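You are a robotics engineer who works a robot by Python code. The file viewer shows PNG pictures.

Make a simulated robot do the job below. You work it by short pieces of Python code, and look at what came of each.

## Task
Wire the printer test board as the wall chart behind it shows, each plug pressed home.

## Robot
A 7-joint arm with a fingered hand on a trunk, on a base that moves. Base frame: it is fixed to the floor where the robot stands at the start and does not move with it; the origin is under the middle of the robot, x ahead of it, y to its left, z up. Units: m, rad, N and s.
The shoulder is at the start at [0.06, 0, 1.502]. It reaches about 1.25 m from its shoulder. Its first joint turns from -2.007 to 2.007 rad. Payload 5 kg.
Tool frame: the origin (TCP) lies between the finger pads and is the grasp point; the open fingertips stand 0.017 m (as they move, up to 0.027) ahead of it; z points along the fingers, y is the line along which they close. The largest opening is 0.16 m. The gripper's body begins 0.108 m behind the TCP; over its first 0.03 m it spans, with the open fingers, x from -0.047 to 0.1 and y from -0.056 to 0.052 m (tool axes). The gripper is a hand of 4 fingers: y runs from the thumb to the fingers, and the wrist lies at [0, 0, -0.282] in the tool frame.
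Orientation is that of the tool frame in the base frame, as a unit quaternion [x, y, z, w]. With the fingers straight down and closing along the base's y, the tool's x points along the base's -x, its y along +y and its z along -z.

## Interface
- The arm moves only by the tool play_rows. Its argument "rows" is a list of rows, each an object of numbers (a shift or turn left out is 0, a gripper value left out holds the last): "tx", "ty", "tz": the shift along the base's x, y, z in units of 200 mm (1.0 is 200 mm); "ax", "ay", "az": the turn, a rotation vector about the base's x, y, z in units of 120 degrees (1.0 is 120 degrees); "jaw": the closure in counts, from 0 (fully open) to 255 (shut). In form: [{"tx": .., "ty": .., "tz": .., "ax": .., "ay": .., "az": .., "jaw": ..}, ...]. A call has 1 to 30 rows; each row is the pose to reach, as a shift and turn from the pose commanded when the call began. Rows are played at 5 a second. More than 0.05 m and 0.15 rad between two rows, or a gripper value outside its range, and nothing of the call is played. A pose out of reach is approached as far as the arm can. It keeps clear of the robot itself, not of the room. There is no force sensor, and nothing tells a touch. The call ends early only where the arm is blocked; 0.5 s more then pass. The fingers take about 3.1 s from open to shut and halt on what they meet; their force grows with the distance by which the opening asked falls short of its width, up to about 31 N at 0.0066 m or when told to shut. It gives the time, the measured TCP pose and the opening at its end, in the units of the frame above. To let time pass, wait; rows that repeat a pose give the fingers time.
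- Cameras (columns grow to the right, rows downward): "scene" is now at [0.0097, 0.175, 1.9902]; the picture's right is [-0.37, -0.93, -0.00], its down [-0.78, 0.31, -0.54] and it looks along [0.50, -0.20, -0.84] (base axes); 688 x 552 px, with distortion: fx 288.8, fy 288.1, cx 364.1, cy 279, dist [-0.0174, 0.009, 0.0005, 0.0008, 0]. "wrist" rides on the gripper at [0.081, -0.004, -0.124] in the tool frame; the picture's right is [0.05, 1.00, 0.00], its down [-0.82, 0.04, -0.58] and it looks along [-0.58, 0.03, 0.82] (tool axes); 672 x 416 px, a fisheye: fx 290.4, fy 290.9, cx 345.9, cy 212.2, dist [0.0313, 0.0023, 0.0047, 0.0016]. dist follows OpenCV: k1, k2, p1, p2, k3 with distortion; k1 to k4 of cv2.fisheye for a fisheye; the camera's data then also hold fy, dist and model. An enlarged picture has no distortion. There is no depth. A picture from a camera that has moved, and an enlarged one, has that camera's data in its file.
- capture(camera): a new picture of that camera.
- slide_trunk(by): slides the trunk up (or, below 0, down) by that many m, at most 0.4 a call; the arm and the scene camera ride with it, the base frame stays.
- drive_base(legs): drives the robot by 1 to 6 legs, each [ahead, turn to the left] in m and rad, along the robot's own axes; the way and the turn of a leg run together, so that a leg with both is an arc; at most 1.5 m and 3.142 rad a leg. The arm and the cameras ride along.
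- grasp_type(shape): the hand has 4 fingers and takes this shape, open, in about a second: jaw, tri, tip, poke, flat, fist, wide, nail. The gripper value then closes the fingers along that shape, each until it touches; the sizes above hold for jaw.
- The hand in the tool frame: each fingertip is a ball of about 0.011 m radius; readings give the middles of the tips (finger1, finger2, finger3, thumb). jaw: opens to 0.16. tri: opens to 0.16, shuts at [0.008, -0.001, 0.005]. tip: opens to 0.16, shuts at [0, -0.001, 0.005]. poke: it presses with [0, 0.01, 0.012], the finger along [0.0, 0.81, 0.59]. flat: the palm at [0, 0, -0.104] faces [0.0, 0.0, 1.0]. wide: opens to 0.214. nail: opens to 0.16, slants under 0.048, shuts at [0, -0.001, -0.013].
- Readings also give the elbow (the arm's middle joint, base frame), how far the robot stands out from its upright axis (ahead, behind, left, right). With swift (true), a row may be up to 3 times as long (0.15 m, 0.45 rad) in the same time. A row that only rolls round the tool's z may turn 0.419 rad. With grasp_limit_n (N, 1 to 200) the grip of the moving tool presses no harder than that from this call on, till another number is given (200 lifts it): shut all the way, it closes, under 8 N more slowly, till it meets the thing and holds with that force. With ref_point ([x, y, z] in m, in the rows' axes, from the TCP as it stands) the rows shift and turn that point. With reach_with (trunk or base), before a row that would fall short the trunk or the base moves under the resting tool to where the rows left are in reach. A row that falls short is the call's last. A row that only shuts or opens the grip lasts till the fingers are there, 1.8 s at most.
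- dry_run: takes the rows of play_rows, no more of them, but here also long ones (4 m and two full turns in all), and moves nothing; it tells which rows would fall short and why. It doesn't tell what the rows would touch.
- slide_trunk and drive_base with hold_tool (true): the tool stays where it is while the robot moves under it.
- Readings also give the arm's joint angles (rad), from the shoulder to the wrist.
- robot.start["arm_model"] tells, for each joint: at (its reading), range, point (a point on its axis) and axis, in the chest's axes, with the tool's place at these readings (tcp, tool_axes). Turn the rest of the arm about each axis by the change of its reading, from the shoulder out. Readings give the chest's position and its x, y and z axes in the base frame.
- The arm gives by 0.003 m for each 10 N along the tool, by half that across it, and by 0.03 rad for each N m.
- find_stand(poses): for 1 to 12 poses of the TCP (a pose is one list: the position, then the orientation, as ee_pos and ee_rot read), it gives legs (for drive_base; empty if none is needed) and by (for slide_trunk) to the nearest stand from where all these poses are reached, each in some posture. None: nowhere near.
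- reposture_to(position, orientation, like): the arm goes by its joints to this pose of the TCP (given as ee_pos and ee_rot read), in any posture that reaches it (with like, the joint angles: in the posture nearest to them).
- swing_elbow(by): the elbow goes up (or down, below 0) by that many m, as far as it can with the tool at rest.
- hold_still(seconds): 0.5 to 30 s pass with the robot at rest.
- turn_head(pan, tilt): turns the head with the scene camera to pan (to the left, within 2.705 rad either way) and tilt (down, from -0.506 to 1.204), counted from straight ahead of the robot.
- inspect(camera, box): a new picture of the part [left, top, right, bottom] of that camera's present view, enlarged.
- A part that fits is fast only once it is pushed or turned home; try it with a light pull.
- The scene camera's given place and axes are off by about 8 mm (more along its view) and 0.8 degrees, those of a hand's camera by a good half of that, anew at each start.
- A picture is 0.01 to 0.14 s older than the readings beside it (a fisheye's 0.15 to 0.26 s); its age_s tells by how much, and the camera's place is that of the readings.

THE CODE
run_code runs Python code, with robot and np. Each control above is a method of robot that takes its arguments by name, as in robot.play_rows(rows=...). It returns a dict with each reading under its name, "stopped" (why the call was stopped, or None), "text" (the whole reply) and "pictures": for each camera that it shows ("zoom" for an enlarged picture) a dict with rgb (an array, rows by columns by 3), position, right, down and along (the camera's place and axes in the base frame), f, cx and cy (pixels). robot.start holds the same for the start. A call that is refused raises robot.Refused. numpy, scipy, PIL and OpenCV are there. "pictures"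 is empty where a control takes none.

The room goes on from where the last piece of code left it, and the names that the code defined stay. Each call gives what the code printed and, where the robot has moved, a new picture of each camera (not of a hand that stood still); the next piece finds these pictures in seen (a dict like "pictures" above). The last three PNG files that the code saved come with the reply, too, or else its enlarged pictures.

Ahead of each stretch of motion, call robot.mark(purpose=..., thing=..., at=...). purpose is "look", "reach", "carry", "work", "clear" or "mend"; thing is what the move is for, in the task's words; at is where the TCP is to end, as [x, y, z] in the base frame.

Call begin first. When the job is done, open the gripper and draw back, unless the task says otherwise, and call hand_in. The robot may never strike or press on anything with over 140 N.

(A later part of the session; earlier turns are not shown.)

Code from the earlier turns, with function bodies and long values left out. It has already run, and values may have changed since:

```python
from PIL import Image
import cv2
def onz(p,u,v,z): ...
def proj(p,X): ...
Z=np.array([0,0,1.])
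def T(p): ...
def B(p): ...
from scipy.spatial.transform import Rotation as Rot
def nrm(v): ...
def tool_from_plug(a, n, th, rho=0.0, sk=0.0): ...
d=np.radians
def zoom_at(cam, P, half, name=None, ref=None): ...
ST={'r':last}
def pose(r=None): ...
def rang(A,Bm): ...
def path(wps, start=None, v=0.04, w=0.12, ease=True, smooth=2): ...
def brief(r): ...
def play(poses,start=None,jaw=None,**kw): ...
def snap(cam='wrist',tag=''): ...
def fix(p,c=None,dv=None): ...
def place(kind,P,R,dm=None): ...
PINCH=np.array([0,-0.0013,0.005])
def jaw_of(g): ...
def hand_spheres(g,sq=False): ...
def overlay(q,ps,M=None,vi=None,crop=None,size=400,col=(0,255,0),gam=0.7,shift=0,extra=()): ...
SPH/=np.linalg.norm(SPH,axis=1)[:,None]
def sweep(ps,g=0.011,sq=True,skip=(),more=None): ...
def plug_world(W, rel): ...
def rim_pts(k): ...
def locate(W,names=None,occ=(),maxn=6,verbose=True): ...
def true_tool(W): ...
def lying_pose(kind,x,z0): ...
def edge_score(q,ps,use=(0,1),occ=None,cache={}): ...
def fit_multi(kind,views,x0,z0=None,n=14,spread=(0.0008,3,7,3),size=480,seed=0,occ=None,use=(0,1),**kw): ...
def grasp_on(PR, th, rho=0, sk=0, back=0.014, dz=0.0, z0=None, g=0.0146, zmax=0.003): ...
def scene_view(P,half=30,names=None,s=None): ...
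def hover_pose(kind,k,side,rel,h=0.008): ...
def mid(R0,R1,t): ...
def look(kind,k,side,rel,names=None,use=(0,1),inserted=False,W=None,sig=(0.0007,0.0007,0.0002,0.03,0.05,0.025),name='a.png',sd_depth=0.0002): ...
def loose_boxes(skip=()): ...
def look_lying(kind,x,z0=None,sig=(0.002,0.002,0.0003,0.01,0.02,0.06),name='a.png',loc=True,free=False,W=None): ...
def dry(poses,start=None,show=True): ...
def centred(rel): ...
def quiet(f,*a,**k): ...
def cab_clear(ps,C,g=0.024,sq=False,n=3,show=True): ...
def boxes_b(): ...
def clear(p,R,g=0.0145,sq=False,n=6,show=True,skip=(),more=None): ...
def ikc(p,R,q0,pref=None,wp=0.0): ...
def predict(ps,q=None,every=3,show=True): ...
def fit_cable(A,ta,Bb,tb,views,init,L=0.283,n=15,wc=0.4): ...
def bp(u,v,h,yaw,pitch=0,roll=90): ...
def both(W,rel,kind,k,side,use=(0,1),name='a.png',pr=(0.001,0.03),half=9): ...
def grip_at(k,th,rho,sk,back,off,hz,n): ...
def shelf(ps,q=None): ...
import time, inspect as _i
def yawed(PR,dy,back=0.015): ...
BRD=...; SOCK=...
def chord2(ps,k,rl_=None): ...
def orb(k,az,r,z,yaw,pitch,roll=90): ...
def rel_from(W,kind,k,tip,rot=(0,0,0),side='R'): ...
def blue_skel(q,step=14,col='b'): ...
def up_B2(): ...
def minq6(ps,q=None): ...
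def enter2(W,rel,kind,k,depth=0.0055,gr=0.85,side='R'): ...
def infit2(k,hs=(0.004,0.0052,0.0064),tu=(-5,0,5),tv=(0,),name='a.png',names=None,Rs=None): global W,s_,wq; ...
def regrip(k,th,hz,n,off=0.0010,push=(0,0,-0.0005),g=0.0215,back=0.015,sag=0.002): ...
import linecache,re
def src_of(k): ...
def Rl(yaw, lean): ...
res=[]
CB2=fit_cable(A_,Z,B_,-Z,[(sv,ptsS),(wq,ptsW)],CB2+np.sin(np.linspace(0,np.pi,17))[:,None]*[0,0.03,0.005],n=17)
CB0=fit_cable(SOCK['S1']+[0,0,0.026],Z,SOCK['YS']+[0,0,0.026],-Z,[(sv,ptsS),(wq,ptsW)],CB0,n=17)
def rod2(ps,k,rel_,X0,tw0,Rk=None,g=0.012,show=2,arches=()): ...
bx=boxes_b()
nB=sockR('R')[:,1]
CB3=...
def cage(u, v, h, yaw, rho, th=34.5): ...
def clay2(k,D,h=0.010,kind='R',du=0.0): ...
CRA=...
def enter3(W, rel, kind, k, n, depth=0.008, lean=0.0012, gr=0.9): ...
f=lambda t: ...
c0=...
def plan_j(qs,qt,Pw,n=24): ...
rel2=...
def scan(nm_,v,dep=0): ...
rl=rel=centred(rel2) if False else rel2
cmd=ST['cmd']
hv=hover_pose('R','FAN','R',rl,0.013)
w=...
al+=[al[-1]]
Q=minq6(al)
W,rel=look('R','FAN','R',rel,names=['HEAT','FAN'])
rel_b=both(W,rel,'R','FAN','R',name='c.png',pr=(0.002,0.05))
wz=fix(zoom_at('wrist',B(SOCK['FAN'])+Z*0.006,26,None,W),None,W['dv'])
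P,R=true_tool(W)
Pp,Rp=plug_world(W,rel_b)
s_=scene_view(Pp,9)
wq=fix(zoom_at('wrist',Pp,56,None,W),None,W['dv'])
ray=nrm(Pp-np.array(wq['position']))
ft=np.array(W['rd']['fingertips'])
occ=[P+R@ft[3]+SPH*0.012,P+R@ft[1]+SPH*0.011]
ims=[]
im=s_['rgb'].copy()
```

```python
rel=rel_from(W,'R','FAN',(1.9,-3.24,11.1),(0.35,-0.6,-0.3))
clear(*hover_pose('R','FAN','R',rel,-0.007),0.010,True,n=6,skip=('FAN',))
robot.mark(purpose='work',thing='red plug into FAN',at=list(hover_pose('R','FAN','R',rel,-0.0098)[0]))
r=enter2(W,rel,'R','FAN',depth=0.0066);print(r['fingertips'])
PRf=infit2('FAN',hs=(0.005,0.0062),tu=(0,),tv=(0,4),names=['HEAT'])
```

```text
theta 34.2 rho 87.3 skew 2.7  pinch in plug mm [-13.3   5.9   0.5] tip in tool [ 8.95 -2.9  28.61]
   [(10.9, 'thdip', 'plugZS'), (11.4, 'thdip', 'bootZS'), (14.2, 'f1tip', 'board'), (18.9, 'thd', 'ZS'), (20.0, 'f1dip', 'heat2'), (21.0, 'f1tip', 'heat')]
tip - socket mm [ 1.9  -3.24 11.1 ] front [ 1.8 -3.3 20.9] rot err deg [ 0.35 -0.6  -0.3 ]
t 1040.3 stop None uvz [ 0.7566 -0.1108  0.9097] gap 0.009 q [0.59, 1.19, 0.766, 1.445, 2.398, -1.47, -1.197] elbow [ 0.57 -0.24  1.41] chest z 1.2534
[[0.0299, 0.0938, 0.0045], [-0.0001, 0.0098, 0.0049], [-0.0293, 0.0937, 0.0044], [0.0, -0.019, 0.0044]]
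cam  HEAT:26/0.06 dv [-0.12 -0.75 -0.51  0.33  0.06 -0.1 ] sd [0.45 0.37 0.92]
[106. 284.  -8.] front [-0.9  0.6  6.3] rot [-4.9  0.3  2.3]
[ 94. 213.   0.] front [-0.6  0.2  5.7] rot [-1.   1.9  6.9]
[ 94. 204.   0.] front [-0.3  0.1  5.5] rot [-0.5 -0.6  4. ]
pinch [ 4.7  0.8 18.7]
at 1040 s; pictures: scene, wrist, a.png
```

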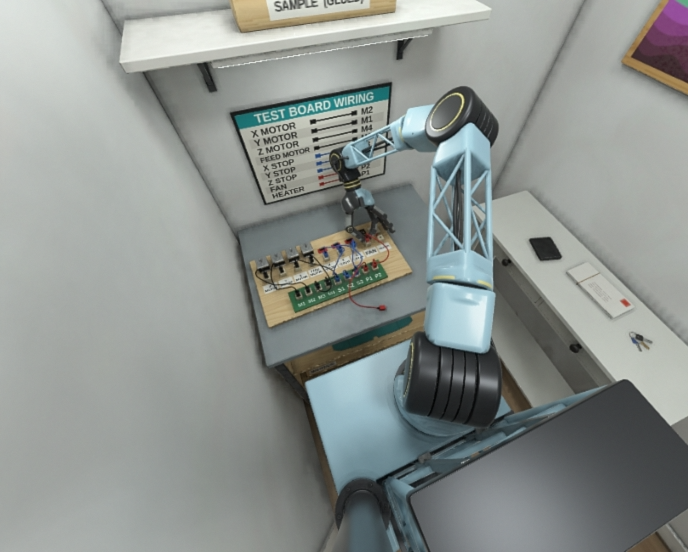

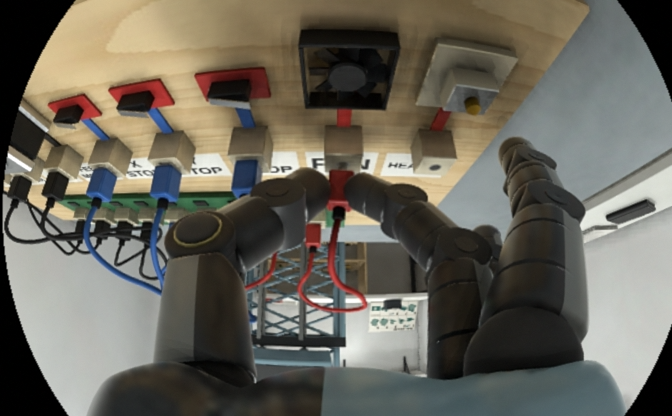

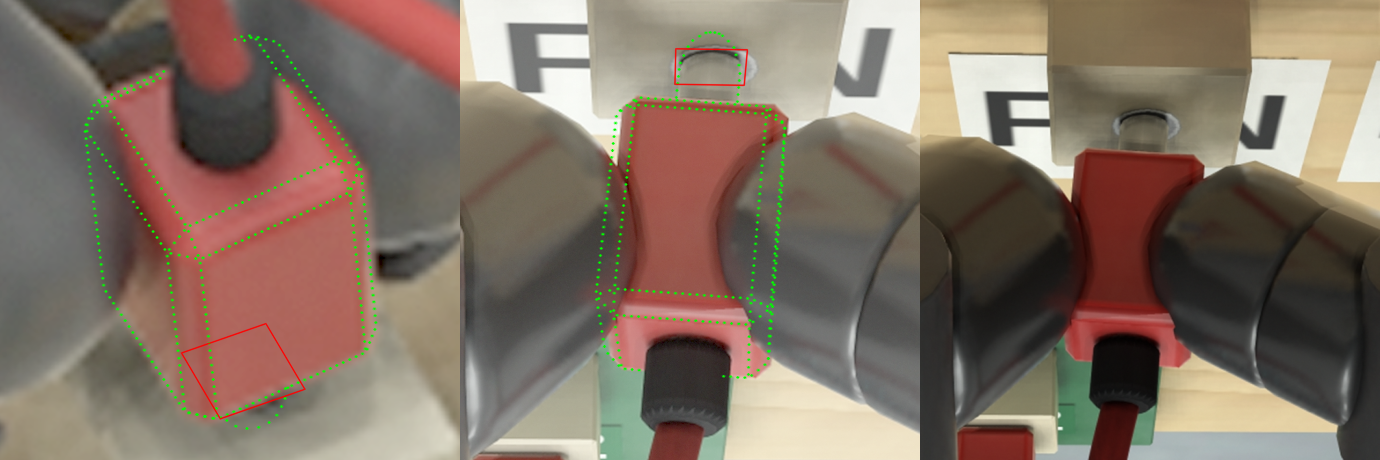

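```python
for th in(25,29,33):
    g2=grip_at('FAN',th,0,0,0.015,0.0005,-0.002,nB);print(th);clear(*g2,0.011,True,n=6,skip=('FAN',));clear(*g2,0.021,False,n=4,skip=('FAN',));shelf([g2])
r=regrip('FAN',29,0.006,nB,push=(0,0.0003,0.001),g=0.0205,sag=0.0015);print(r['fingertips'])
PRf=infit2('FAN',hs=(0.005,0.0062),tu=(-5,0,5),tv=(-5,0,5),names=['HEAT'])
```

```text
25
   [(7.4, 'thm', 'bootZS'), (8.4, 'thdip', 'plugZS'), (10.8, 'f1tip', 'board'), (17.5, 'thd', 'ZS'), (18.7, 'f1tip', 'heat'), (18.9, 'f2dip', 'HEAT')]
   [(4.7, 'thdip', 'plugZS'), (5.1, 'thdip', 'bootZS'), (13.4, 'thtip', 'ZS'), (14.8, 'f2tip', 'HEAT')]
  shelf (with 5 cm for brackets) 0.100  left wall 0.419
29
   [(7.8, 'thm', 'bootZS'), (8.4, 'thdip', 'plugZS'), (8.9, 'f1tip', 'board'), (17.3, 'thd', 'ZS'), (17.7, 'f1dip', 'heat2'), (18.1, 'f1tip', 'heat')]
   [(4.7, 'thdip', 'plugZS'), (5.1, 'thdip', 'bootZS'), (13.4, 'thtip', 'ZS'), (14.8, 'f2tip', 'HEAT')]
  shelf (with 5 cm for brackets) 0.100  left wall 0.418
33
   [(7.1, 'f1tip', 'board'), (8.2, 'thm', 'bootZS'), (8.4, 'thdip', 'plugZS'), (16.0, 'f1dip', 'heat2'), (17.0, 'thd', 'ZS'), (17.5, 'f2dip', 'HEAT')]
   [(4.7, 'thdip', 'plugZS'), (5.2, 'thdip', 'bootZS'), (13.4, 'thtip', 'ZS'), (14.8, 'f2tip', 'HEAT')]
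  shelf (with 5 cm for brackets) 0.100  left wall 0.418
t 1042.6 stop None uvz [ 0.7518 -0.1103  0.9125] gap 0.0209 q [0.644, 1.154, 0.796, 1.529, 2.382, -1.372, -1.197] elbow [ 0.55 -0.26  1.43] chest z 1.2534
 err mm [-1.6  1.9 -1.8] rot [-0.0028  0.0088 -0.0015]
[[0.0301, 0.1243, -0.015], [-0.0004, 0.0195, 0.0061], [-0.0298, 0.124, -0.0138], [0.0, -0.0227, 0.0033]]
cam  HEAT:27/0.06 dv [ 0.73 -0.58 -0.87  0.27  0.71  0.04] sd [0.43 0.37 0.92]
[106. 252.   0.] front [-0.3  0.5  5.7] rot [-0.7 -4.8  1.4]
[111. 192.   0.] front [-0.6 -0.7  5.7] rot [ 7.1 -2.7  4.9]
[108. 191.   0.] front [-0.8  0.5  5.7] rot [-1.2 -1.3 -0.2]
pinch [ 0.3  0.7 21.7]
at 1043 s; pictures: scene, wrist, a.png
```

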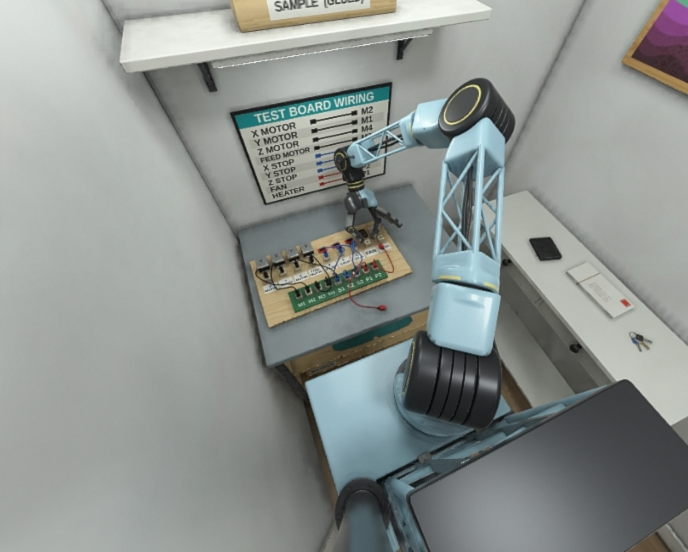

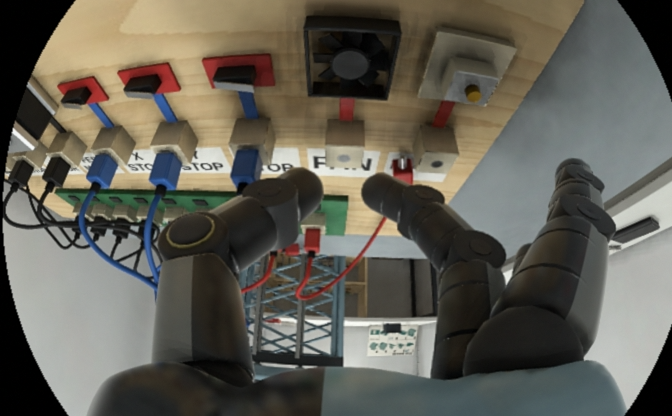

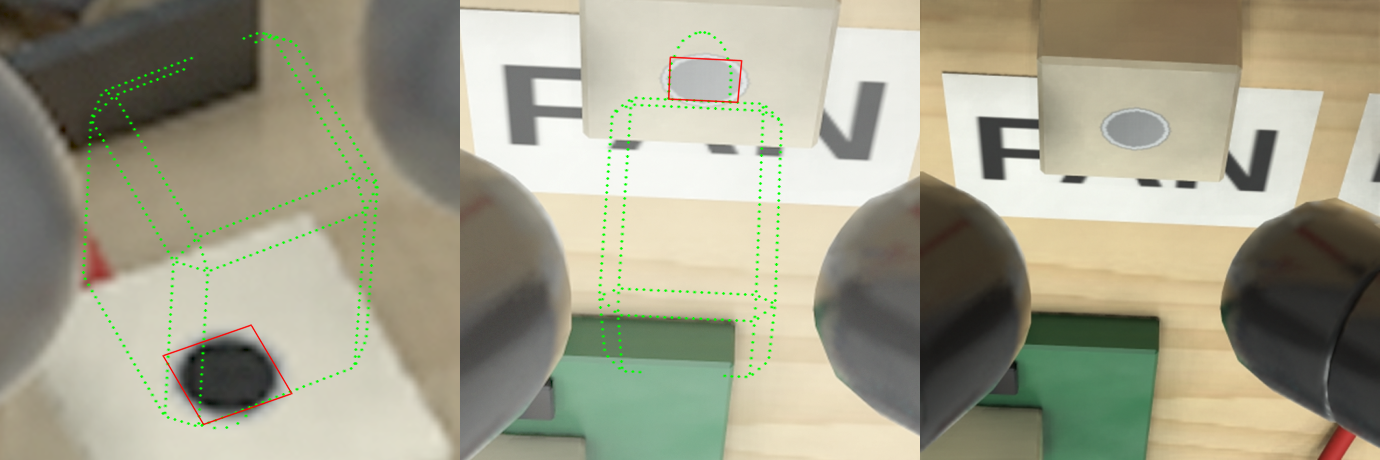

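```python
s=snap('scene');sv=quiet(scene_view,B([0.70,-0.125,0.90]),26,None,s);Image.fromarray(sv['rgb']).save('a.png')
W=snap();locate(W,['FAN','HEAT']);wq=fix(zoom_at('wrist',B([0.735,-0.145,0.88]),40,None,W),None,W['dv']);Image.fromarray(wq['rgb']).save('b.png')
s2=quiet(scene_view,B([0.74,-0.145,0.876]),9,None,s);Image.fromarray(s2['rgb']).save('c.png')
print(boxes_b().keys())
```

```text
cam  FAN:24/0.03 HEAT:22/0.06 dv [ 0.71 -0.56 -1.47  0.28  0.65  0.74] sd [0.33 0.33 0.36]
dict_keys(['board', 'pcb', 'XM', 'YM', 'ZM', 'FM', 'XS', 'YS', 'ZS', 'FAN', 'HEAT', 'M1', 'M2', 'M3', 'M4', 'S1', 'S2', 'S3', 'P1', 'P2', 'motXM', 'shaftXM', 'motYM', 'shaftYM', 'motZM', 'shaftZM', 'motFM', 'shaftFM', 'swXS', 'leverXS', 'swYS', 'leverYS', 'swZS', 'leverZS', 'fan', 'heat', 'heat2', 'nozzle', 'plugM1', 'bootM1', 'plugYM', 'bootYM', 'plugM2', 'bootM2', 'plugXM', 'bootXM', 'plugM3', 'bootM3', 'plugFM', 'bootFM', 'plugM4', 'bootM4', 'plugZM', 'bootZM', 'plugS1', 'bootS1', 'plugYS', 'bootYS', 'plugS2', 'bootS2', 'plugZS', 'bootZS', 'plugS3', 'bootS3', 'plugXS', 'bootXS', 'plugP1', 'bootP1', 'plugP2', 'bootP2'])
at 1043 s; pictures: a.png, b.png, c.png
```

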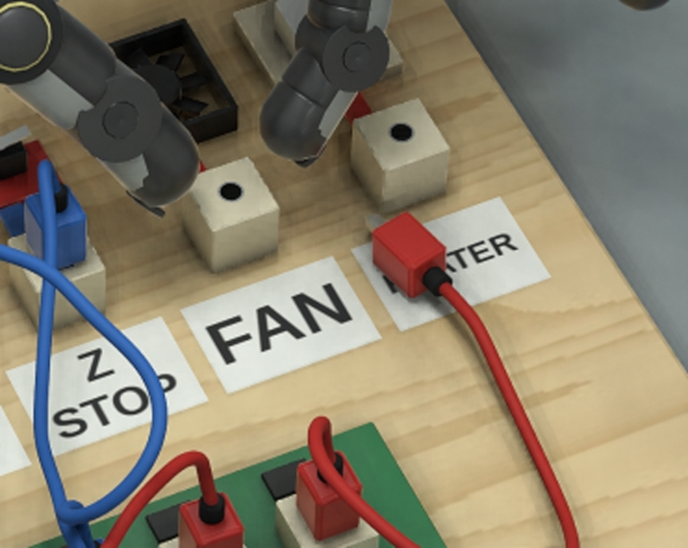

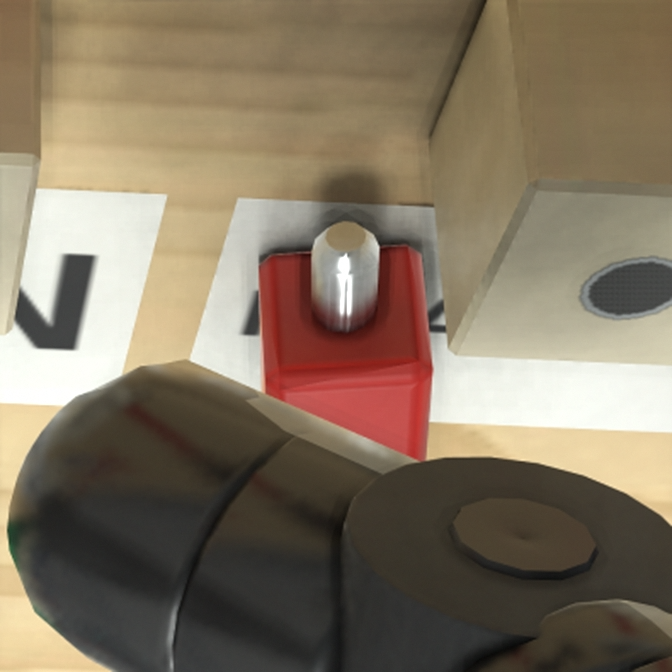

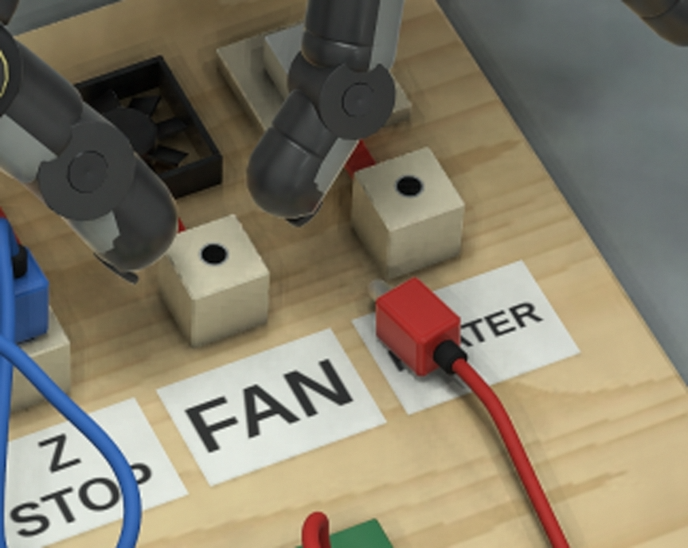

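```python
ZB=0.8666
P,R=true_tool(W);ft=np.array(W['rd']['fingertips'])
c0=T(onz(s2,412,312,ZB+0.015));print(c0)
res=[]
for ro in(0,90):
    x_,PR_,im=fit_multi('R',[s2,wq],np.array([c0[0]+0.0095,c0[1]+0.002,0,d(12),0,d(ro)]),ZB,n=10,spread=(0.0015,4,3,3),size=340,occ=[P+R@ft[1]+SPH*0.013,P+R@(ft[1]+[0,0.02,-0.012])+SPH*0.016]);res.append((x_,PR_,im))
Image.fromarray(np.vstack([a[2] for a in res])).save('a.png')
sv=quiet(scene_view,B([0.64,-0.12,0.90]),40,None,s);Image.fromarray(sv['rgb']).save('b.png')
wq0=fix(W,None,W['dv'])
print([p[:2] for p in blue_skel(sv,25,'r') if p[2]<6]);print([p[:2] for p in blue_skel(wq0,12,'r') if p[2]<4])
bx=boxes_b();print({k:np.round(bx[k],4).tolist() for k in('FAN','HEAT','fan','heat','heat2','nozzle','board','pcb')})
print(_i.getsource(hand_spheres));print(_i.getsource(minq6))
```

```text
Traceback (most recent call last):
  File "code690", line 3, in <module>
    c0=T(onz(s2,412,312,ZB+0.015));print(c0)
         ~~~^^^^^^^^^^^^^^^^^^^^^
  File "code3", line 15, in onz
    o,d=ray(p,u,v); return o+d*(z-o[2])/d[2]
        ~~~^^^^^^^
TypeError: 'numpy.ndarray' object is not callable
at 1043 s; pictures: none, as the robot has not moved
```

```python
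import ast as _ast
last={}
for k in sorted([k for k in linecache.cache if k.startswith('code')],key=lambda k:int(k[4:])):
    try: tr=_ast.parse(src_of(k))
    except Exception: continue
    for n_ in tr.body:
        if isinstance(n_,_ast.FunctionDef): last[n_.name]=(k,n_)
bad=[k for k in last if not callable(globals().get(k))];print(bad)
exec(compile(_ast.Module([last['ray'][1]],[]),last['ray'][0],'exec'),globals())
c0=T(onz(s2,412,312,ZB+0.015));print(c0)
res=[]
for ro in(0,90):
    x_,PR_,im=fit_multi('R',[s2,wq],np.array([c0[0]+0.0095,c0[1]+0.002,0,d(12),0,d(ro)]),ZB,n=10,spread=(0.0015,4,3,3),size=340,occ=[P+R@ft[1]+SPH*0.013,P+R@(ft[1]+[0,0.02,-0.012])+SPH*0.016]);res.append((x_,PR_,im))
Image.fromarray(np.vstack([a[2] for a in res])).save('a.png')
sv=quiet(scene_view,B([0.64,-0.12,0.90]),40,None,s);Image.fromarray(sv['rgb']).save('b.png')
wq0=fix(W,None,W['dv'])
print([p[:2] for p in blue_skel(sv,25,'r') if p[2]<6]);print([p[:2] for p in blue_skel(wq0,12,'r') if p[2]<4])
bx=boxes_b();print({k:np.round(bx[k],4).tolist() for k in('FAN','HEAT','fan','heat','heat2','nozzle','board','pcb')})
```

```text
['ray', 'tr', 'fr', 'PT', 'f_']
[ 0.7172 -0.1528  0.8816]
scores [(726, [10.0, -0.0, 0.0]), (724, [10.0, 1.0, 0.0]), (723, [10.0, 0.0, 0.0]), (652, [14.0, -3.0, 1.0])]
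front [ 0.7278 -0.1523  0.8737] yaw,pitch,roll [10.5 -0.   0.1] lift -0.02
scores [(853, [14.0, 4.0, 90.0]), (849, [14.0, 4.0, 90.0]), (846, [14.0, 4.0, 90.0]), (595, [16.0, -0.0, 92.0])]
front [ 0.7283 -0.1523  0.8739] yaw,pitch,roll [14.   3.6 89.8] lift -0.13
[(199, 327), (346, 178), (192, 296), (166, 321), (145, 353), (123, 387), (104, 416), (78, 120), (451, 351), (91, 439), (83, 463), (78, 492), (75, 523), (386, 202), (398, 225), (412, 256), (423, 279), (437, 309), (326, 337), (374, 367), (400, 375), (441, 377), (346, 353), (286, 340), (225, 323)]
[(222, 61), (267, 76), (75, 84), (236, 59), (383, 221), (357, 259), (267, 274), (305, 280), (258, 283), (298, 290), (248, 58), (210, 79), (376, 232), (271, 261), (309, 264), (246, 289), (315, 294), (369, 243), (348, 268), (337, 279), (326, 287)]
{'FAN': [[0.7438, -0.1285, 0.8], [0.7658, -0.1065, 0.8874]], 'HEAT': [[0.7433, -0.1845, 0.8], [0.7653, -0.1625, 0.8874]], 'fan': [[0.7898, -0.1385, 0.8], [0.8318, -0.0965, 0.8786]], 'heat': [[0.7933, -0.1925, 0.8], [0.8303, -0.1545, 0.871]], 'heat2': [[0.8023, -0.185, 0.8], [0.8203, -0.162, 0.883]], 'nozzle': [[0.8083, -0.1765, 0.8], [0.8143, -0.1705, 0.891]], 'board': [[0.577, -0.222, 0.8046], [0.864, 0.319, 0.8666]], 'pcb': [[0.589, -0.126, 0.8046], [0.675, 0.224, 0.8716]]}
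at 1043 s; pictures: a.png, b.png
```

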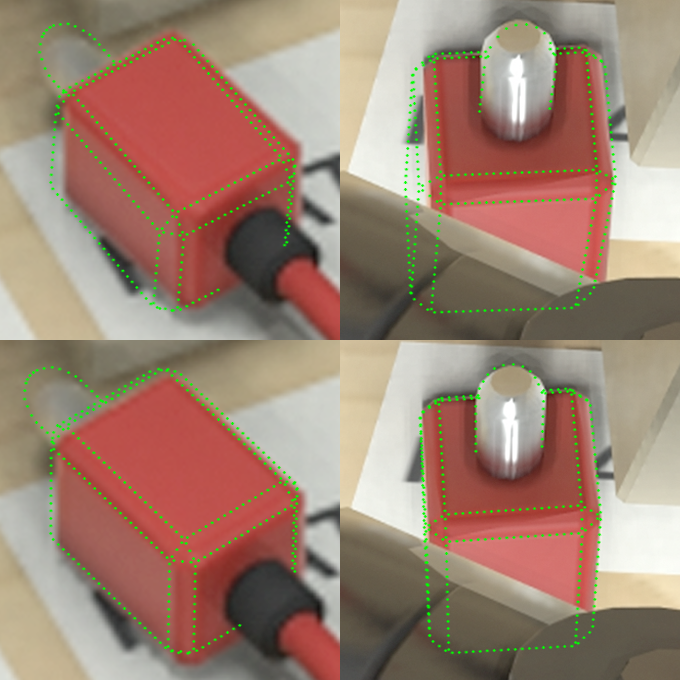

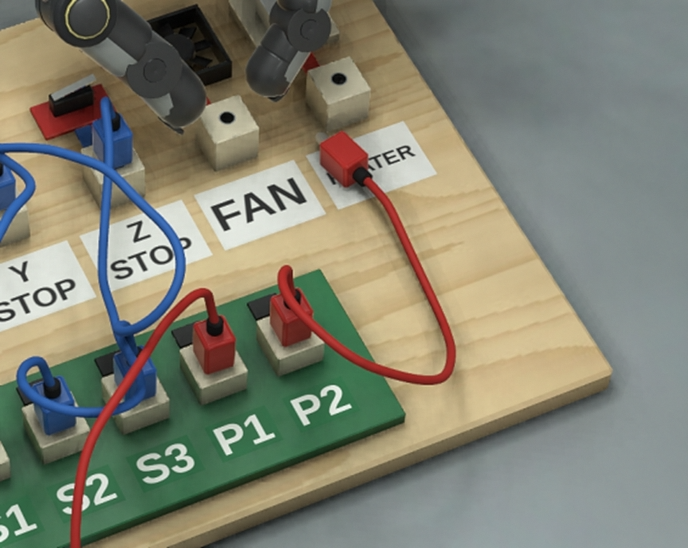

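```python
print([k for k,(c,n_) in last.items() if any(isinstance(x,_ast.Call) and getattr(x.func,'id','') in('tr','fr','f_') for x in _ast.walk(n_))])
xB=res[1][0].copy();xB[4]=0;xB[5]=d(90);PRB=lying_pose('R',xB,ZB)
ptsS=[(287,272),(285,290),(305,316),(326,337),(346,353),(374,367),(400,375),(441,377),(451,351),(437,309),(423,279),(412,256),(398,225),(386,202)]
ptsW=[(309,264),(305,280),(298,290),(315,294),(326,287),(337,279),(348,268),(357,259),(369,243),(376,232),(383,221)]
Bb=T(PRB[0]-PRB[1][:,0]*0.026)
init=[SOCK['P2']+[0,0,0.026],[0.625,-0.09,0.95],[0.595,-0.11,0.96],[0.58,-0.15,0.93],[0.62,-0.165,0.89],Bb]
CRB=fit_cable(SOCK['P2']+[0,0,0.026],Z,Bb,T(PRB[1][:,0]),[(sv,ptsS),(wq0,ptsW)],init);print(np.round(CRB,3))
lb=loose_boxes()
for dy in(-14,0,10):
  for th in(34,40,46):
    PV=yawed(PRB,dy,0.012);g_=quiet(grasp_on,PV,d(th),0,0,back=0.012,g=0.0142,z0=ZB)
    o=[a for a in clear(*g_,0.022,False,show=False) if not(a[1] in('thtip','f2tip') and a[2]=='board')][:3]
    print(dy,th,o,sorted(cab_clear([g_],CRB,0.022,show=False))[0],sorted(cab_clear([g_],CRA,0.022,show=False))[0][0])
PV=PRB;g_=quiet(grasp_on,PV,d(35),0,0,back=0.012,g=0.0142,z0=ZB)
for q0 in(ST['r']['joint angles'],[0.5,0.7,0.3,2.4,0,-1,0],[0.5,0.7,0.3,2.4,2.5,-1,2.5],[0.5,0.7,0.3,2.4,0,1,0],[0.5,0.7,0.3,2.4,0,1,-3],[0,0.7,-0.3,2.4,0,1,3]):
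    q,e,el=ikc(*g_,q0);print(np.round(q,2),round(e,4),np.round(el,2))
```

```text
[]
cost 8.7
[[ 0.632 -0.091  0.913]
 [ 0.63  -0.086  0.933]
 [ 0.613 -0.08   0.943]
 [ 0.593 -0.084  0.944]
 [ 0.578 -0.095  0.937]
 [ 0.572 -0.11   0.926]
 [ 0.573 -0.125  0.912]
 [ 0.58  -0.137  0.898]
 [ 0.591 -0.148  0.884]
 [ 0.606 -0.156  0.873]
 [ 0.624 -0.161  0.866]
 [ 0.644 -0.164  0.863]
 [ 0.664 -0.164  0.866]
 [ 0.684 -0.164  0.871]
 [ 0.703 -0.159  0.874]]
-14 34 [(3.7, 'f3tip', 'table'), (3.9, 'thp', 'bootP2'), (6.7, 'thp', 'plugP2')] (np.float64(-3.0), 0, 'body', [0.573, -0.107, 0.928]) 37.3
-14 40 [(7.1, 'f3tip', 'table'), (11.7, 'thp', 'bootP2'), (12.4, 'thtip', 'FAN')] (np.float64(8.4), 0, 'thp', [0.633, -0.089, 0.925]) 40.3
-14 46 [(10.7, 'f3tip', 'table'), (12.3, 'thtip', 'FAN'), (13.3, 'f2tip', 'HEAT')] (np.float64(11.7), 0, 'f2tip', [0.703, -0.159, 0.874]) 44.1
0 34 [(3.7, 'f3tip', 'table'), (5.9, 'thpip', 'plugP2'), (7.7, 'f2tip', 'HEAT')] (np.float64(10.9), 0, 'body', [0.577, -0.132, 0.904]) 43.8
0 40 [(7.1, 'f3tip', 'table'), (7.7, 'f2tip', 'HEAT'), (8.1, 'thpip', 'plugP2')] (np.float64(12.6), 0, 'thtip', [0.703, -0.159, 0.874]) 44.0
0 46 [(7.8, 'f2tip', 'HEAT'), (10.7, 'f3tip', 'table'), (11.5, 'thpip', 'plugP2')] (np.float64(12.7), 0, 'thtip', [0.703, -0.159, 0.874]) 44.9
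10 34 [(3.7, 'f3tip', 'table'), (3.9, 'f2tip', 'HEAT'), (8.8, 'thdip', 'pcb')] (np.float64(10.4), 0, 'thtip', [0.703, -0.159, 0.874]) 50.3
10 40 [(4.0, 'f2tip', 'HEAT'), (7.1, 'f3tip', 'table'), (9.9, 'thpip', 'plugP2')] (np.float64(10.5), 0, 'thtip', [0.703, -0.159, 0.874]) 50.2
10 46 [(4.0, 'f2tip', 'HEAT'), (10.7, 'f3tip', 'table'), (11.4, 'thpip', 'plugP2')] (np.float64(10.5), 0, 'thtip', [0.703, -0.159, 0.874]) 50.2
[ 1.06  1.07  0.49  2.35  2.52  0.78 -2.15] 0.0 [ 0.39 -0.39  1.46]
[ 1.28  1.2   0.71  2.35 -0.45 -0.65  0.66] 0.0 [ 0.32 -0.45  1.4 ]
[1.68 1.69 0.92 2.34 2.86 0.55 3.  ] 0.0232 [ 0.13 -0.49  1.17]
[ 0.31  0.99 -0.26  2.35  2.41  1.23 -1.52] 0.0 [ 0.57 -0.14  1.49]
[ 1.33  1.21  0.95  2.35 -2.86  0.57 -3.  ] 0.0274 [ 0.3  -0.45  1.4 ]
[ 0.32  0.98 -0.24  2.35 -0.74 -1.22  1.61] 0.0 [ 0.56 -0.15  1.5 ]
at 1043 s; pictures: none, as the robot has not moved
```

```python
yb=BRD[3];ub=np.array([np.cos(yb),np.sin(yb),0]);vb=np.array([-np.sin(yb),np.cos(yb),0])
def blockd(p,R,g,k='HEAT',hw=0.0102):
    nm,c,rad=hand_spheres(g,True);X=T(p+c@R.T)-SOCK[k];Y=np.stack([X@ub,X@vb,X[:,2]],1);q=np.maximum(np.array([-hw,-hw,-0.03])-Y,Y-np.array([hw,hw,0]));dd=np.linalg.norm(np.maximum(q,0),axis=1)-rad
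    return [round(1000*min(dd[i] for i,n in enumerate(nm) if n.startswith(a)),1) for a in('th','f2')]
def on_block(k,head,s_,lat,hz,th=35,rho=0):
    a=np.array([np.cos(d(head)),np.sin(d(head)),0]);l=np.array([-a[1],a[0],0]);c=SOCK[k]-a*s_+l*lat+[0,0,hz];R=tool_from_plug(B(a),Z,d(th),d(rho));return B(c)-R@PINCH,R
print(np.degrees(yb),PINCH)
for head in(14,25,35,45):
    for s_ in(0.008,0.010,0.012):
        for lat in(0,-0.002):
            a=np.array([np.cos(d(head)),np.sin(d(head)),0]);l=np.array([-a[1],a[0],0])
            sup=max(t for t in np.arange(0,0.02,0.0002) for y in np.arange(-0.0055,0.0056,0.001) if abs((-a*t+l*(lat+y))@ub)<0.0098 and abs((-a*t+l*(lat+y))@vb)<0.0098)
            print(head,s_,lat,'support behind pinch %.1f'%((sup-s_)*1000),[blockd(*on_block('HEAT',head,s_,lat,hz),0.0135) for hz in(0.008,0.0095)])
p0,R0=pose();Rsd=lambda yaw,lean,sd:Rot.from_rotvec(B([d(-sd),0,0])).as_matrix()@Rl(yaw,lean)
PV=yawed(PRB,2,0.0145);gp,gR=grasp_on(PV,d(37),0,0,back=0.0145,g=0.0142,z0=ZB);print(np.degrees(rang(gR,Rl(16,-53))),np.degrees(rang(R0,Rl(2,29))))
for sd in(0,15,25):
    w=[(p0-R0[:,2]*0.03+Z*0.012,Rsd(2,26,sd*0.2)),(B([0.755,-0.14,0.965]),Rsd(2,5,sd*0.9)),(B([0.738,-0.158,0.95]),Rsd(6,-25,sd)),(gp+Z*0.04,Rsd(13,-46,sd*0.3)),(gp+Z*0.02,gR)]
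    ps=path(w,w=0.11);print(sd,len(ps));predict(ps,every=3);sweep(ps,0.022,False);[cab_clear(ps,C_,0.022,False,1) for C_ in(CRB,CRA,CB0,CB2,CB3)];print(dry(ps))
```

```text
1.9868264455666553 [ 0.     -0.0013  0.005 ]
14 0.008 0 support behind pinch 3.0 [[np.float64(-1.9), np.float64(1.5)], [np.float64(-0.7), np.float64(2.5)]]
14 0.008 -0.002 support behind pinch 3.6 [[np.float64(-3.0), np.float64(3.1)], [np.float64(-1.7), np.float64(4.0)]]
14 0.01 0 support behind pinch 1.0 [[np.float64(-1.5), np.float64(1.9)], [np.float64(-0.4), np.float64(2.8)]]
14 0.01 -0.002 support behind pinch 1.6 [[np.float64(-2.6), np.float64(3.5)], [np.float64(-1.3), np.float64(4.3)]]
14 0.012 0 support behind pinch -1.0 [[np.float64(-0.9), np.float64(2.2)], [np.float64(0.3), np.float64(3.1)]]
14 0.012 -0.002 support behind pinch -0.4 [[np.float64(-1.9), np.float64(3.9)], [np.float64(-0.7), np.float64(4.7)]]
25 0.008 0 support behind pinch 4.4 [[np.float64(-2.1), np.float64(1.7)], [np.float64(-0.9), np.float64(2.7)]]
25 0.008 -0.002 support behind pinch 4.4 [[np.float64(-3.0), np.float64(3.2)], [np.float64(-1.7), np.float64(4.1)]]
25 0.01 0 support behind pinch 2.4 [[np.float64(-1.3), np.float64(2.4)], [np.float64(-0.2), np.float64(3.3)]]
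25 0.01 -0.002 support behind pinch 2.4 [[np.float64(-2.1), np.float64(3.9)], [np.float64(-0.9), np.float64(4.7)]]
25 0.012 0 support behind pinch 0.4 [[np.float64(-0.3), np.float64(3.0)], [np.float64(0.8), np.float64(3.9)]]
25 0.012 -0.002 support behind pinch 0.4 [[np.float64(-1.0), np.float64(4.6)], [np.float64(0.1), np.float64(5.4)]]
35 0.008 0 support behind pinch 5.2 [[np.float64(-1.5), np.float64(1.4)], [np.float64(-0.3), np.float64(2.3)]]
35 0.008 -0.002 support behind pinch 5.2 [[np.float64(-2.2), np.float64(2.7)], [np.float64(-0.9), np.float64(3.6)]]
35 0.01 0 support behind pinch 3.2 [[np.float64(-0.3), np.float64(2.2)], [np.float64(0.7), np.float64(3.2)]]
35 0.01 -0.002 support behind pinch 3.2 [[np.float64(-1.1), np.float64(3.7)], [np.float64(0.0), np.float64(4.5)]]
35 0.012 0 support behind pinch 1.2 [[np.float64(0.9), np.float64(3.2)], [np.float64(1.9), np.float64(4.0)]]
35 0.012 -0.002 support behind pinch 1.2 [[np.float64(0.1), np.float64(4.6)], [np.float64(1.1), np.float64(5.4)]]
45 0.008 0 support behind pinch 5.8 [[np.float64(-0.3), np.float64(0.6)], [np.float64(0.7), np.float64(1.6)]]
45 0.008 -0.002 support behind pinch 5.8 [[np.float64(-1.3), np.float64(1.7)], [np.float64(-0.2), np.float64(2.7)]]
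45 0.01 0 support behind pinch 3.8 [[np.float64(0.8), np.float64(1.6)], [np.float64(1.8), np.float64(2.6)]]
45 0.01 -0.002 support behind pinch 3.8 [[np.float64(-0.3), np.float64(2.8)], [np.float64(0.8), np.float64(3.7)]]
45 0.012 0 support behind pinch 1.8 [[np.float64(1.9), np.float64(2.7)], [np.float64(2.8), np.float64(3.6)]]
45 0.012 -0.002 support behind pinch 1.8 [[np.float64(0.8), np.float64(4.0)], [np.float64(1.8), np.float64(4.8)]]
  pinch over axis mm 4.9, finger3 over table mm 4.5, hand elevation 37
0.026464692611864096 0.5391235881068359
0 16
0 [ 0.65  1.13  0.81  1.53  2.39 -1.37 -1.2 ] [ 0.54 -0.25  1.44] 
3 [ 0.8   0.97  0.87  1.76  2.29 -1.07 -1.15] [ 0.47 -0.28  1.51] 
6 [ 0.93  0.85  0.86  2.01  2.08 -0.66 -1.02] [ 0.41 -0.3   1.56] 
9 [ 1.08  0.86  0.88  2.22  1.27 -0.39 -0.39] [ 0.37 -0.33  1.56] 
12 [ 1.44  1.24  1.08  2.37  0.57 -0.58 -0.22] [ 0.25 -0.47  1.39] 
15 [ 1.58  1.49  1.05  2.36  0.25 -0.52 -0.3 ] [ 0.18 -0.5   1.27] 
  elbow max v -0.25 max u 0.54  min q6 -1.37  q7 -1.20..-0.22  q5 0.25..2.39
  min clearance [((12.2, 'f2tip', 'HEAT'), 15), ((15.4, 'f2tip', 'HEAT'), 14), ((17.0, 'thtip', 'bootZS'), 0)]
  cable [(np.float64(13.4), 15, 'thpip', [0.634, -0.09, 0.921])]
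  cable [(np.float64(45.5), 15, 'thpip', [0.631, -0.055, 0.917])]
  cable [(np.float64(57.5), 0, 'thpip', [0.736, 0.005, 0.944])]
  cable [(np.float64(16.5), 0, 'thdip', [0.745, -0.05, 0.934])]
  cable [(np.float64(69.5), 12, 'thpip', [0.629, -0.034, 0.99])]
True
15 18
0 [ 0.64  1.12  0.8   1.53  2.38 -1.37 -1.19] [ 0.54 -0.25  1.44] 
3 [ 0.68  0.95  0.8   1.75  2.23 -1.14 -1.03] [ 0.5  -0.24  1.52] 
6 [ 0.73  0.81  0.75  2.    1.95 -0.81 -0.8 ] [ 0.46 -0.23  1.57] 
9 [ 0.82  0.77  0.74  2.22  1.32 -0.58 -0.32] [ 0.42 -0.25  1.59] 
12 [ 1.16  0.97  0.93  2.37  0.65 -0.65 -0.01] [ 0.36 -0.37  1.51] 
15 [ 1.44  1.28  0.99  2.39  0.2  -0.58 -0.03] [ 0.25 -0.48  1.37] 
17 [ 1.52  1.4   0.98  2.36  0.08 -0.5  -0.05] [ 0.21 -0.49  1.32] 
  elbow max v -0.23 max u 0.54  min q6 -1.37  q7 -1.19..-0.00  q5 0.08..2.38
  min clearance [((12.2, 'f2tip', 'HEAT'), 17), ((14.6, 'thpip', 'bootP2'), 16), ((16.5, 'thtip', 'bootZS'), 0)]
  cable [(np.float64(13.4), 17, 'thpip', [0.634, -0.09, 0.921])]
  cable [(np.float64(45.5), 17, 'thpip', [0.631, -0.055, 0.917])]
  cable [(np.float64(55.8), 0, 'thpip', [0.736, 0.005, 0.944])]
  cable [(np.float64(15.4), 0, 'thdip', [0.746, -0.051, 0.931])]
  cable [(np.float64(64.7), 13, 'thp', [0.629, -0.034, 0.99])]
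True
25 19
0 [ 0.63  1.12  0.8   1.54  2.37 -1.37 -1.17] [ 0.54 -0.25  1.44] 
3 [ 0.62  0.95  0.76  1.74  2.19 -1.18 -0.97] [ 0.52 -0.22  1.52] 
6 [ 0.6   0.82  0.69  1.98  1.88 -0.94 -0.69] [ 0.49 -0.19  1.57] 
9 [ 0.68  0.77  0.67  2.22  1.31 -0.75 -0.26] [ 0.46 -0.21  1.59] 
12 [ 0.97  0.87  0.8   2.37  0.69 -0.73  0.06] [ 0.4  -0.31  1.55] 
15 [ 1.3   1.12  0.91  2.41  0.21 -0.65  0.12] [ 0.31 -0.43  1.45] 
18 [ 1.48  1.34  0.94  2.36 -0.03 -0.5   0.1 ] [ 0.23 -0.49  1.34] 
  elbow max v -0.19 max u 0.54  min q6 -1.37  q7 -1.17..0.12  q5 -0.03..2.37
  min clearance [((12.2, 'f2tip', 'HEAT'), 18), ((14.0, 'thpip', 'bootP2'), 17), ((16.8, 'thtip', 'bootZS'), 0)]
  cable [(np.float64(13.4), 18, 'thpip', [0.634, -0.09, 0.921])]
  cable [(np.float64(45.4), 17, 'thpip', [0.631, -0.054, 0.92])]
  cable [(np.float64(55.4), 0, 'thpip', [0.736, 0.005, 0.944])]
  cable [(np.float64(15.5), 0, 'thdip', [0.746, -0.051, 0.931])]
  cable [(np.float64(50.2), 10, 'body', [0.641, -0.028, 0.995])]
True
at 1043 s; pictures: scene, wrist
```

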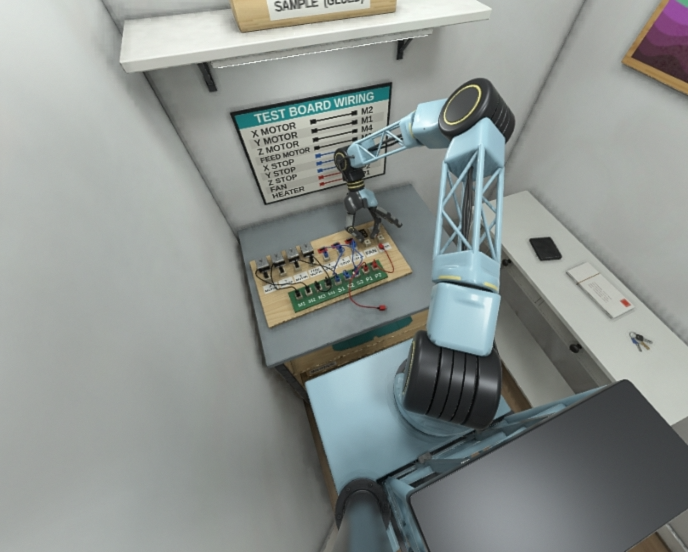

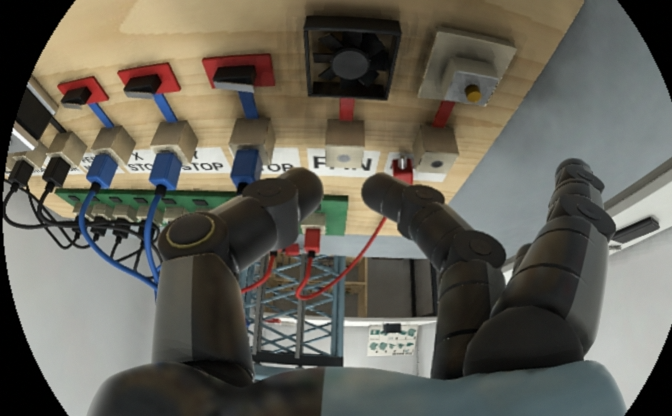

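```python
rl=(gR.T@(PV[0]-gp),gR.T@PV[1])
def wA(sd): return [(p0-R0[:,2]*0.03+Z*0.012,Rsd(2,26,sd*0.2)),(B([0.755,-0.145,0.965]),Rsd(2,5,sd*0.9)),(B([0.738,-0.162,0.95]),Rsd(2,-25,sd)),(gp+Z*0.045+B([0,-0.008,0]),Rsd(9,-46,sd*0.45)),(gp+Z*0.02,gR)]
for sd in(25,35):
    psA=path(wA(sd),w=0.12);print(sd,len(psA));qa=predict(psA+[(gp,gR)],every=20);[cab_clear(psA,C_,0.022,False,1) for C_ in(CRB,CRA,CB3)]
    ob=on_block('HEAT',30,0.011,0.001,0.012,37)
    psB=path([(gp+Z*0.02,gR),(ob[0]+Z*0.006-B([0.008,0,0]),mid(gR,ob[1],0.8)),ob],(gp,gR),v=0.02);qb=predict(psB,qa,every=20)
    hv=hover_pose('R','FAN','R',rl,0.012)
    psC=path([(ob[0]+Z*0.025,Rsd(20,-47,sd*0.3)),(B([0.75,-0.15,0.955]),Rsd(6,-25,sd*0.9)),(B([0.757,-0.13,0.96]),Rsd(2,5,sd*0.8)),(hv[0]+Z*0.018,Rsd(2,30,sd*0.15)),hv],ob,w=0.12)
    predict(psC,qb,every=3);sweep(psC[2:],0.011,True);shelf(psC);[cab_clear(psC,C_,0.011,True,1) for C_ in(CRA,CB2,CB3)]
clear(*ob,0.011,True,n=8);
out=rod2([(gp,gR)]+psB+psC,'P2',rl,CRB,0,show=3);print(np.round(out[0][::2],3));print(np.round(out[-1][::2],3))
```

```text
25 18
0 [ 0.63  1.12  0.8   1.54  2.37 -1.37 -1.17] [ 0.54 -0.25  1.44] 
18 [ 1.45  1.34  0.89  2.34 -0.14 -0.52  0.2 ] [ 0.25 -0.48  1.34] 
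  elbow max v -0.20 max u 0.54  min q6 -1.37  q7 -1.17..0.21  q5 -0.14..2.37
  cable [(np.float64(13.4), 17, 'thpip', [0.634, -0.09, 0.921])]
  cable [(np.float64(45.5), 17, 'thpip', [0.631, -0.055, 0.917])]
  cable [(np.float64(50.2), 10, 'body', [0.635, -0.031, 0.993])]
0 [ 1.45  1.33  0.9   2.35 -0.13 -0.51  0.2 ] [ 0.25 -0.48  1.35] 
5 [ 1.47  1.31  0.95  2.18 -0.2  -0.13  0.15] [ 0.24 -0.48  1.36] 
  elbow max v -0.48 max u 0.25  min q6 -0.51  q7 0.15..0.21  q5 -0.20..-0.11
0 [ 1.43  1.25  0.93  2.21 -0.16 -0.19  0.17] [ 0.25 -0.47  1.39] 
3 [ 1.13  0.93  0.79  2.33  0.23 -0.49  0.23] [ 0.36 -0.36  1.53] 
6 [ 0.7   0.72  0.58  2.29  0.87 -0.57  0.08] [ 0.44 -0.21  1.6 ] 
9 [ 0.58  0.75  0.61  2.1   1.69 -0.72 -0.53] [ 0.47 -0.18  1.59] 
12 [ 0.59  0.89  0.71  1.84  2.11 -1.06 -0.87] [ 0.51 -0.2   1.54] 
15 [ 0.61  1.05  0.77  1.59  2.35 -1.34 -1.12] [ 0.54 -0.23  1.47] 
18 [ 0.59  1.2   0.77  1.4   2.44 -1.54 -1.25] [ 0.56 -0.24  1.41] 
  elbow max v -0.17 max u 0.56  min q6 -1.54  q7 -1.25..0.23  q5 -0.16..2.44
  min clearance [((20.0, 'thd', 'bootZS'), 16), ((22.7, 'thd', 'bootZS'), 15), ((23.2, 'thtip', 'HEAT'), 0)]
  shelf (with 5 cm for brackets) 0.040  left wall 0.154
  cable [(np.float64(82.1), 3, 'thpip', [0.631, -0.052, 0.927])]
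  cable [(np.float64(19.7), 18, 'thdip', [0.747, -0.052, 0.927])]
  cable [(np.float64(54.0), 7, 'body', [0.651, -0.024, 0.997])]
35 20
0 [ 0.63  1.12  0.79  1.54  2.37 -1.37 -1.17] [ 0.54 -0.24  1.44] 
20 [ 1.39  1.28  0.83  2.34 -0.25 -0.53  0.36] [ 0.27 -0.47  1.37] 
  elbow max v -0.16 max u 0.54  min q6 -1.37  q7 -1.17..0.38  q5 -0.25..2.37
  cable [(np.float64(13.4), 19, 'thpip', [0.634, -0.09, 0.921])]
  cable [(np.float64(45.5), 19, 'thpip', [0.631, -0.055, 0.917])]
  cable [(np.float64(31.7), 10, 'body', [0.644, -0.027, 0.996])]
0 [ 1.4   1.27  0.84  2.35 -0.24 -0.53  0.37] [ 0.27 -0.47  1.38] 
5 [ 1.45  1.29  0.93  2.18 -0.36 -0.13  0.33] [ 0.24 -0.48  1.37] 
  elbow max v -0.47 max u 0.27  min q6 -0.53  q7 0.33..0.38  q5 -0.36..-0.23
0 [ 1.41  1.23  0.9   2.21 -0.32 -0.2   0.34] [ 0.26 -0.47  1.4 ] 
3 [ 1.08  0.91  0.72  2.34  0.08 -0.52  0.35] [ 0.37 -0.35  1.54] 
6 [ 0.66  0.73  0.52  2.33  0.68 -0.64  0.2 ] [ 0.45 -0.2   1.6 ] 
9 [ 0.43  0.72  0.46  2.18  1.38 -0.74 -0.22] [ 0.49 -0.13  1.6 ] 
12 [ 0.45  0.82  0.57  1.94  1.93 -0.99 -0.65] [ 0.51 -0.15  1.57] 
15 [ 0.53  0.94  0.68  1.72  2.23 -1.2  -0.97] [ 0.53 -0.19  1.52] 
18 [ 0.58  1.11  0.74  1.49  2.43 -1.44 -1.2 ] [ 0.55 -0.23  1.45] 
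20 [ 0.57  1.18  0.74  1.4   2.47 -1.52 -1.27] [ 0.57 -0.23  1.41] 
  elbow max v -0.13 max u 0.57  min q6 -1.52  q7 -1.27..0.36  q5 -0.32..2.47
  min clearance [((20.0, 'thd', 'bootZS'), 18), ((20.1, 'thtip', 'HEAT'), 0), ((22.3, 'thd', 'bootZS'), 17)]
  shelf (with 5 cm for brackets) 0.039  left wall 0.049
  cable [(np.float64(76.0), 8, 'body', [0.625, -0.039, 0.948])]
  cable [(np.float64(15.7), 10, 'thpip', [0.729, -0.044, 0.953])]
  cable [(np.float64(37.9), 8, 'body', [0.654, -0.023, 0.997])]
   [(2.1, 'thtip', 'HEAT'), (3.5, 'f2tip', 'HEAT'), (14.3, 'f3tip', 'table'), (20.5, 'thtip', 'board'), (21.5, 'f2tip', 'board'), (24.2, 'thtip', 'FAN'), (36.4, 'thtip', 'table'), (37.4, 'f2tip', 'table')]
0 [ 0.728 -0.152  0.874] twist 51 F/W 0.5 hand -12 body top [ 0.598 -0.13   0.96 ] over []
3 [ 0.734 -0.157  0.898] twist 73 F/W 0.5 hand -11 body top [ 0.6   -0.127  0.966] over []
6 [ 0.755 -0.165  0.894] twist 102 F/W 0.4 hand -5 body top [ 0.611 -0.137  0.964] over []
9 [ 0.755 -0.169  0.915] twist 103 F/W 0.5 hand 6 body top [ 0.603 -0.142  0.974] over []
12 [ 0.758 -0.166  0.931] twist 110 F/W 0.6 hand 19 f2dip top [ 0.6   -0.143  0.99 ] over []
15 [ 0.762 -0.156  0.94 ] twist 130 F/W 0.7 hand 18 f2dip top [ 0.609 -0.138  1.009] over []
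18 [ 0.762 -0.144  0.942] twist 188 F/W 0.6 hand 18 f2dip top [ 0.653 -0.115  1.038] over []
21 [ 0.758 -0.13   0.94 ] twist 221 F/W 0.6 hand 18 f2dip top [ 0.675 -0.078  1.044] over []
24 [ 0.753 -0.114  0.929] twist 236 F/W 0.5 hand 19 f2dip top [ 0.687 -0.072  1.041] over []
27 [ 0.75  -0.111  0.909] twist 243 F/W 0.6 hand 19 f2dip top [ 0.7   -0.089  1.033] over []
[[ 0.632 -0.091  0.913]
 [ 0.625 -0.098  0.943]
 [ 0.607 -0.117  0.959]
 [ 0.591 -0.144  0.957]
 [ 0.585 -0.168  0.938]
 [ 0.594 -0.182  0.912]
 [ 0.616 -0.185  0.89 ]
 [ 0.644 -0.179  0.877]
 [ 0.673 -0.169  0.873]
 [ 0.703 -0.159  0.874]]
[[ 0.632 -0.091  0.913]
 [ 0.633 -0.087  0.944]
 [ 0.638 -0.08   0.975]
 [ 0.65  -0.075  1.003]
 [ 0.672 -0.078  1.026]
 [ 0.7   -0.089  1.033]
 [ 0.726 -0.101  1.022]
 [ 0.742 -0.11   0.997]
 [ 0.749 -0.112  0.966]
 [ 0.75  -0.111  0.935]]
at 1043 s; pictures: none, as the robot has not moved
```

```python
psA=path(wA(30),w=0.125);psA+=[psA[-1]]
if dry(psA):
    robot.mark(purpose='mend',thing='red plug for FAN: pick it up from the board',at=list(gp))
    r=play(psA,None,jaw_of(0.024))
    if r['elbow'][2]<1.45:
        r=robot.swing_elbow(by=float(1.50-r['elbow'][2]));ST['r']=r;brief(r)
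    W,xB2,PRB2=look_lying('R',xB,z0=ZB,sig=(0.001,0.001,0.0003,0.03,0.03,0.05))
    P,R=true_tool(W);print('tool-gp',np.round(T(P-gp)*1000,1))
```

```text
t 1046.8 stop None uvz [ 0.7112 -0.1573  0.9025] gap 0.0229 q [1.342, 1.178, 0.796, 2.365, -0.337, -0.552, 0.534] elbow [ 0.29 -0.45  1.42] chest z 1.2537
 err mm [0.6 0.6 0.5] rot [-0.0026 -0.0039  0.0009]
t 1048.5 stop None uvz [ 0.7113 -0.1587  0.9036] gap 0.0229 q [1.038, 0.979, 0.476, 2.363, -0.658, -0.728, 1.068] elbow [ 0.39 -0.37  1.5 ] chest z 1.2523
cam  HEAT:23/0.10 FAN:24/0.06 dv [-0.03 -2.3  -0.58  1.98  0.1   0.06] sd [0.36 0.35 0.37]
search 0.63 (next -) [ -1.1   0.2   0.4 -11.1  -7.5 -72.4]
search 0.67 (next -) [-0.  -0.1  0.3  8.6  2.4  0.2]
plug front [ 0.7275 -0.1526  0.8726] yaw,pitch,roll [13.7  4.1 89.9] lift mm -1.5
tool-gp [ 1.6 -0.3 23.3]
at 1048 s; pictures: scene, wrist, a.png
```

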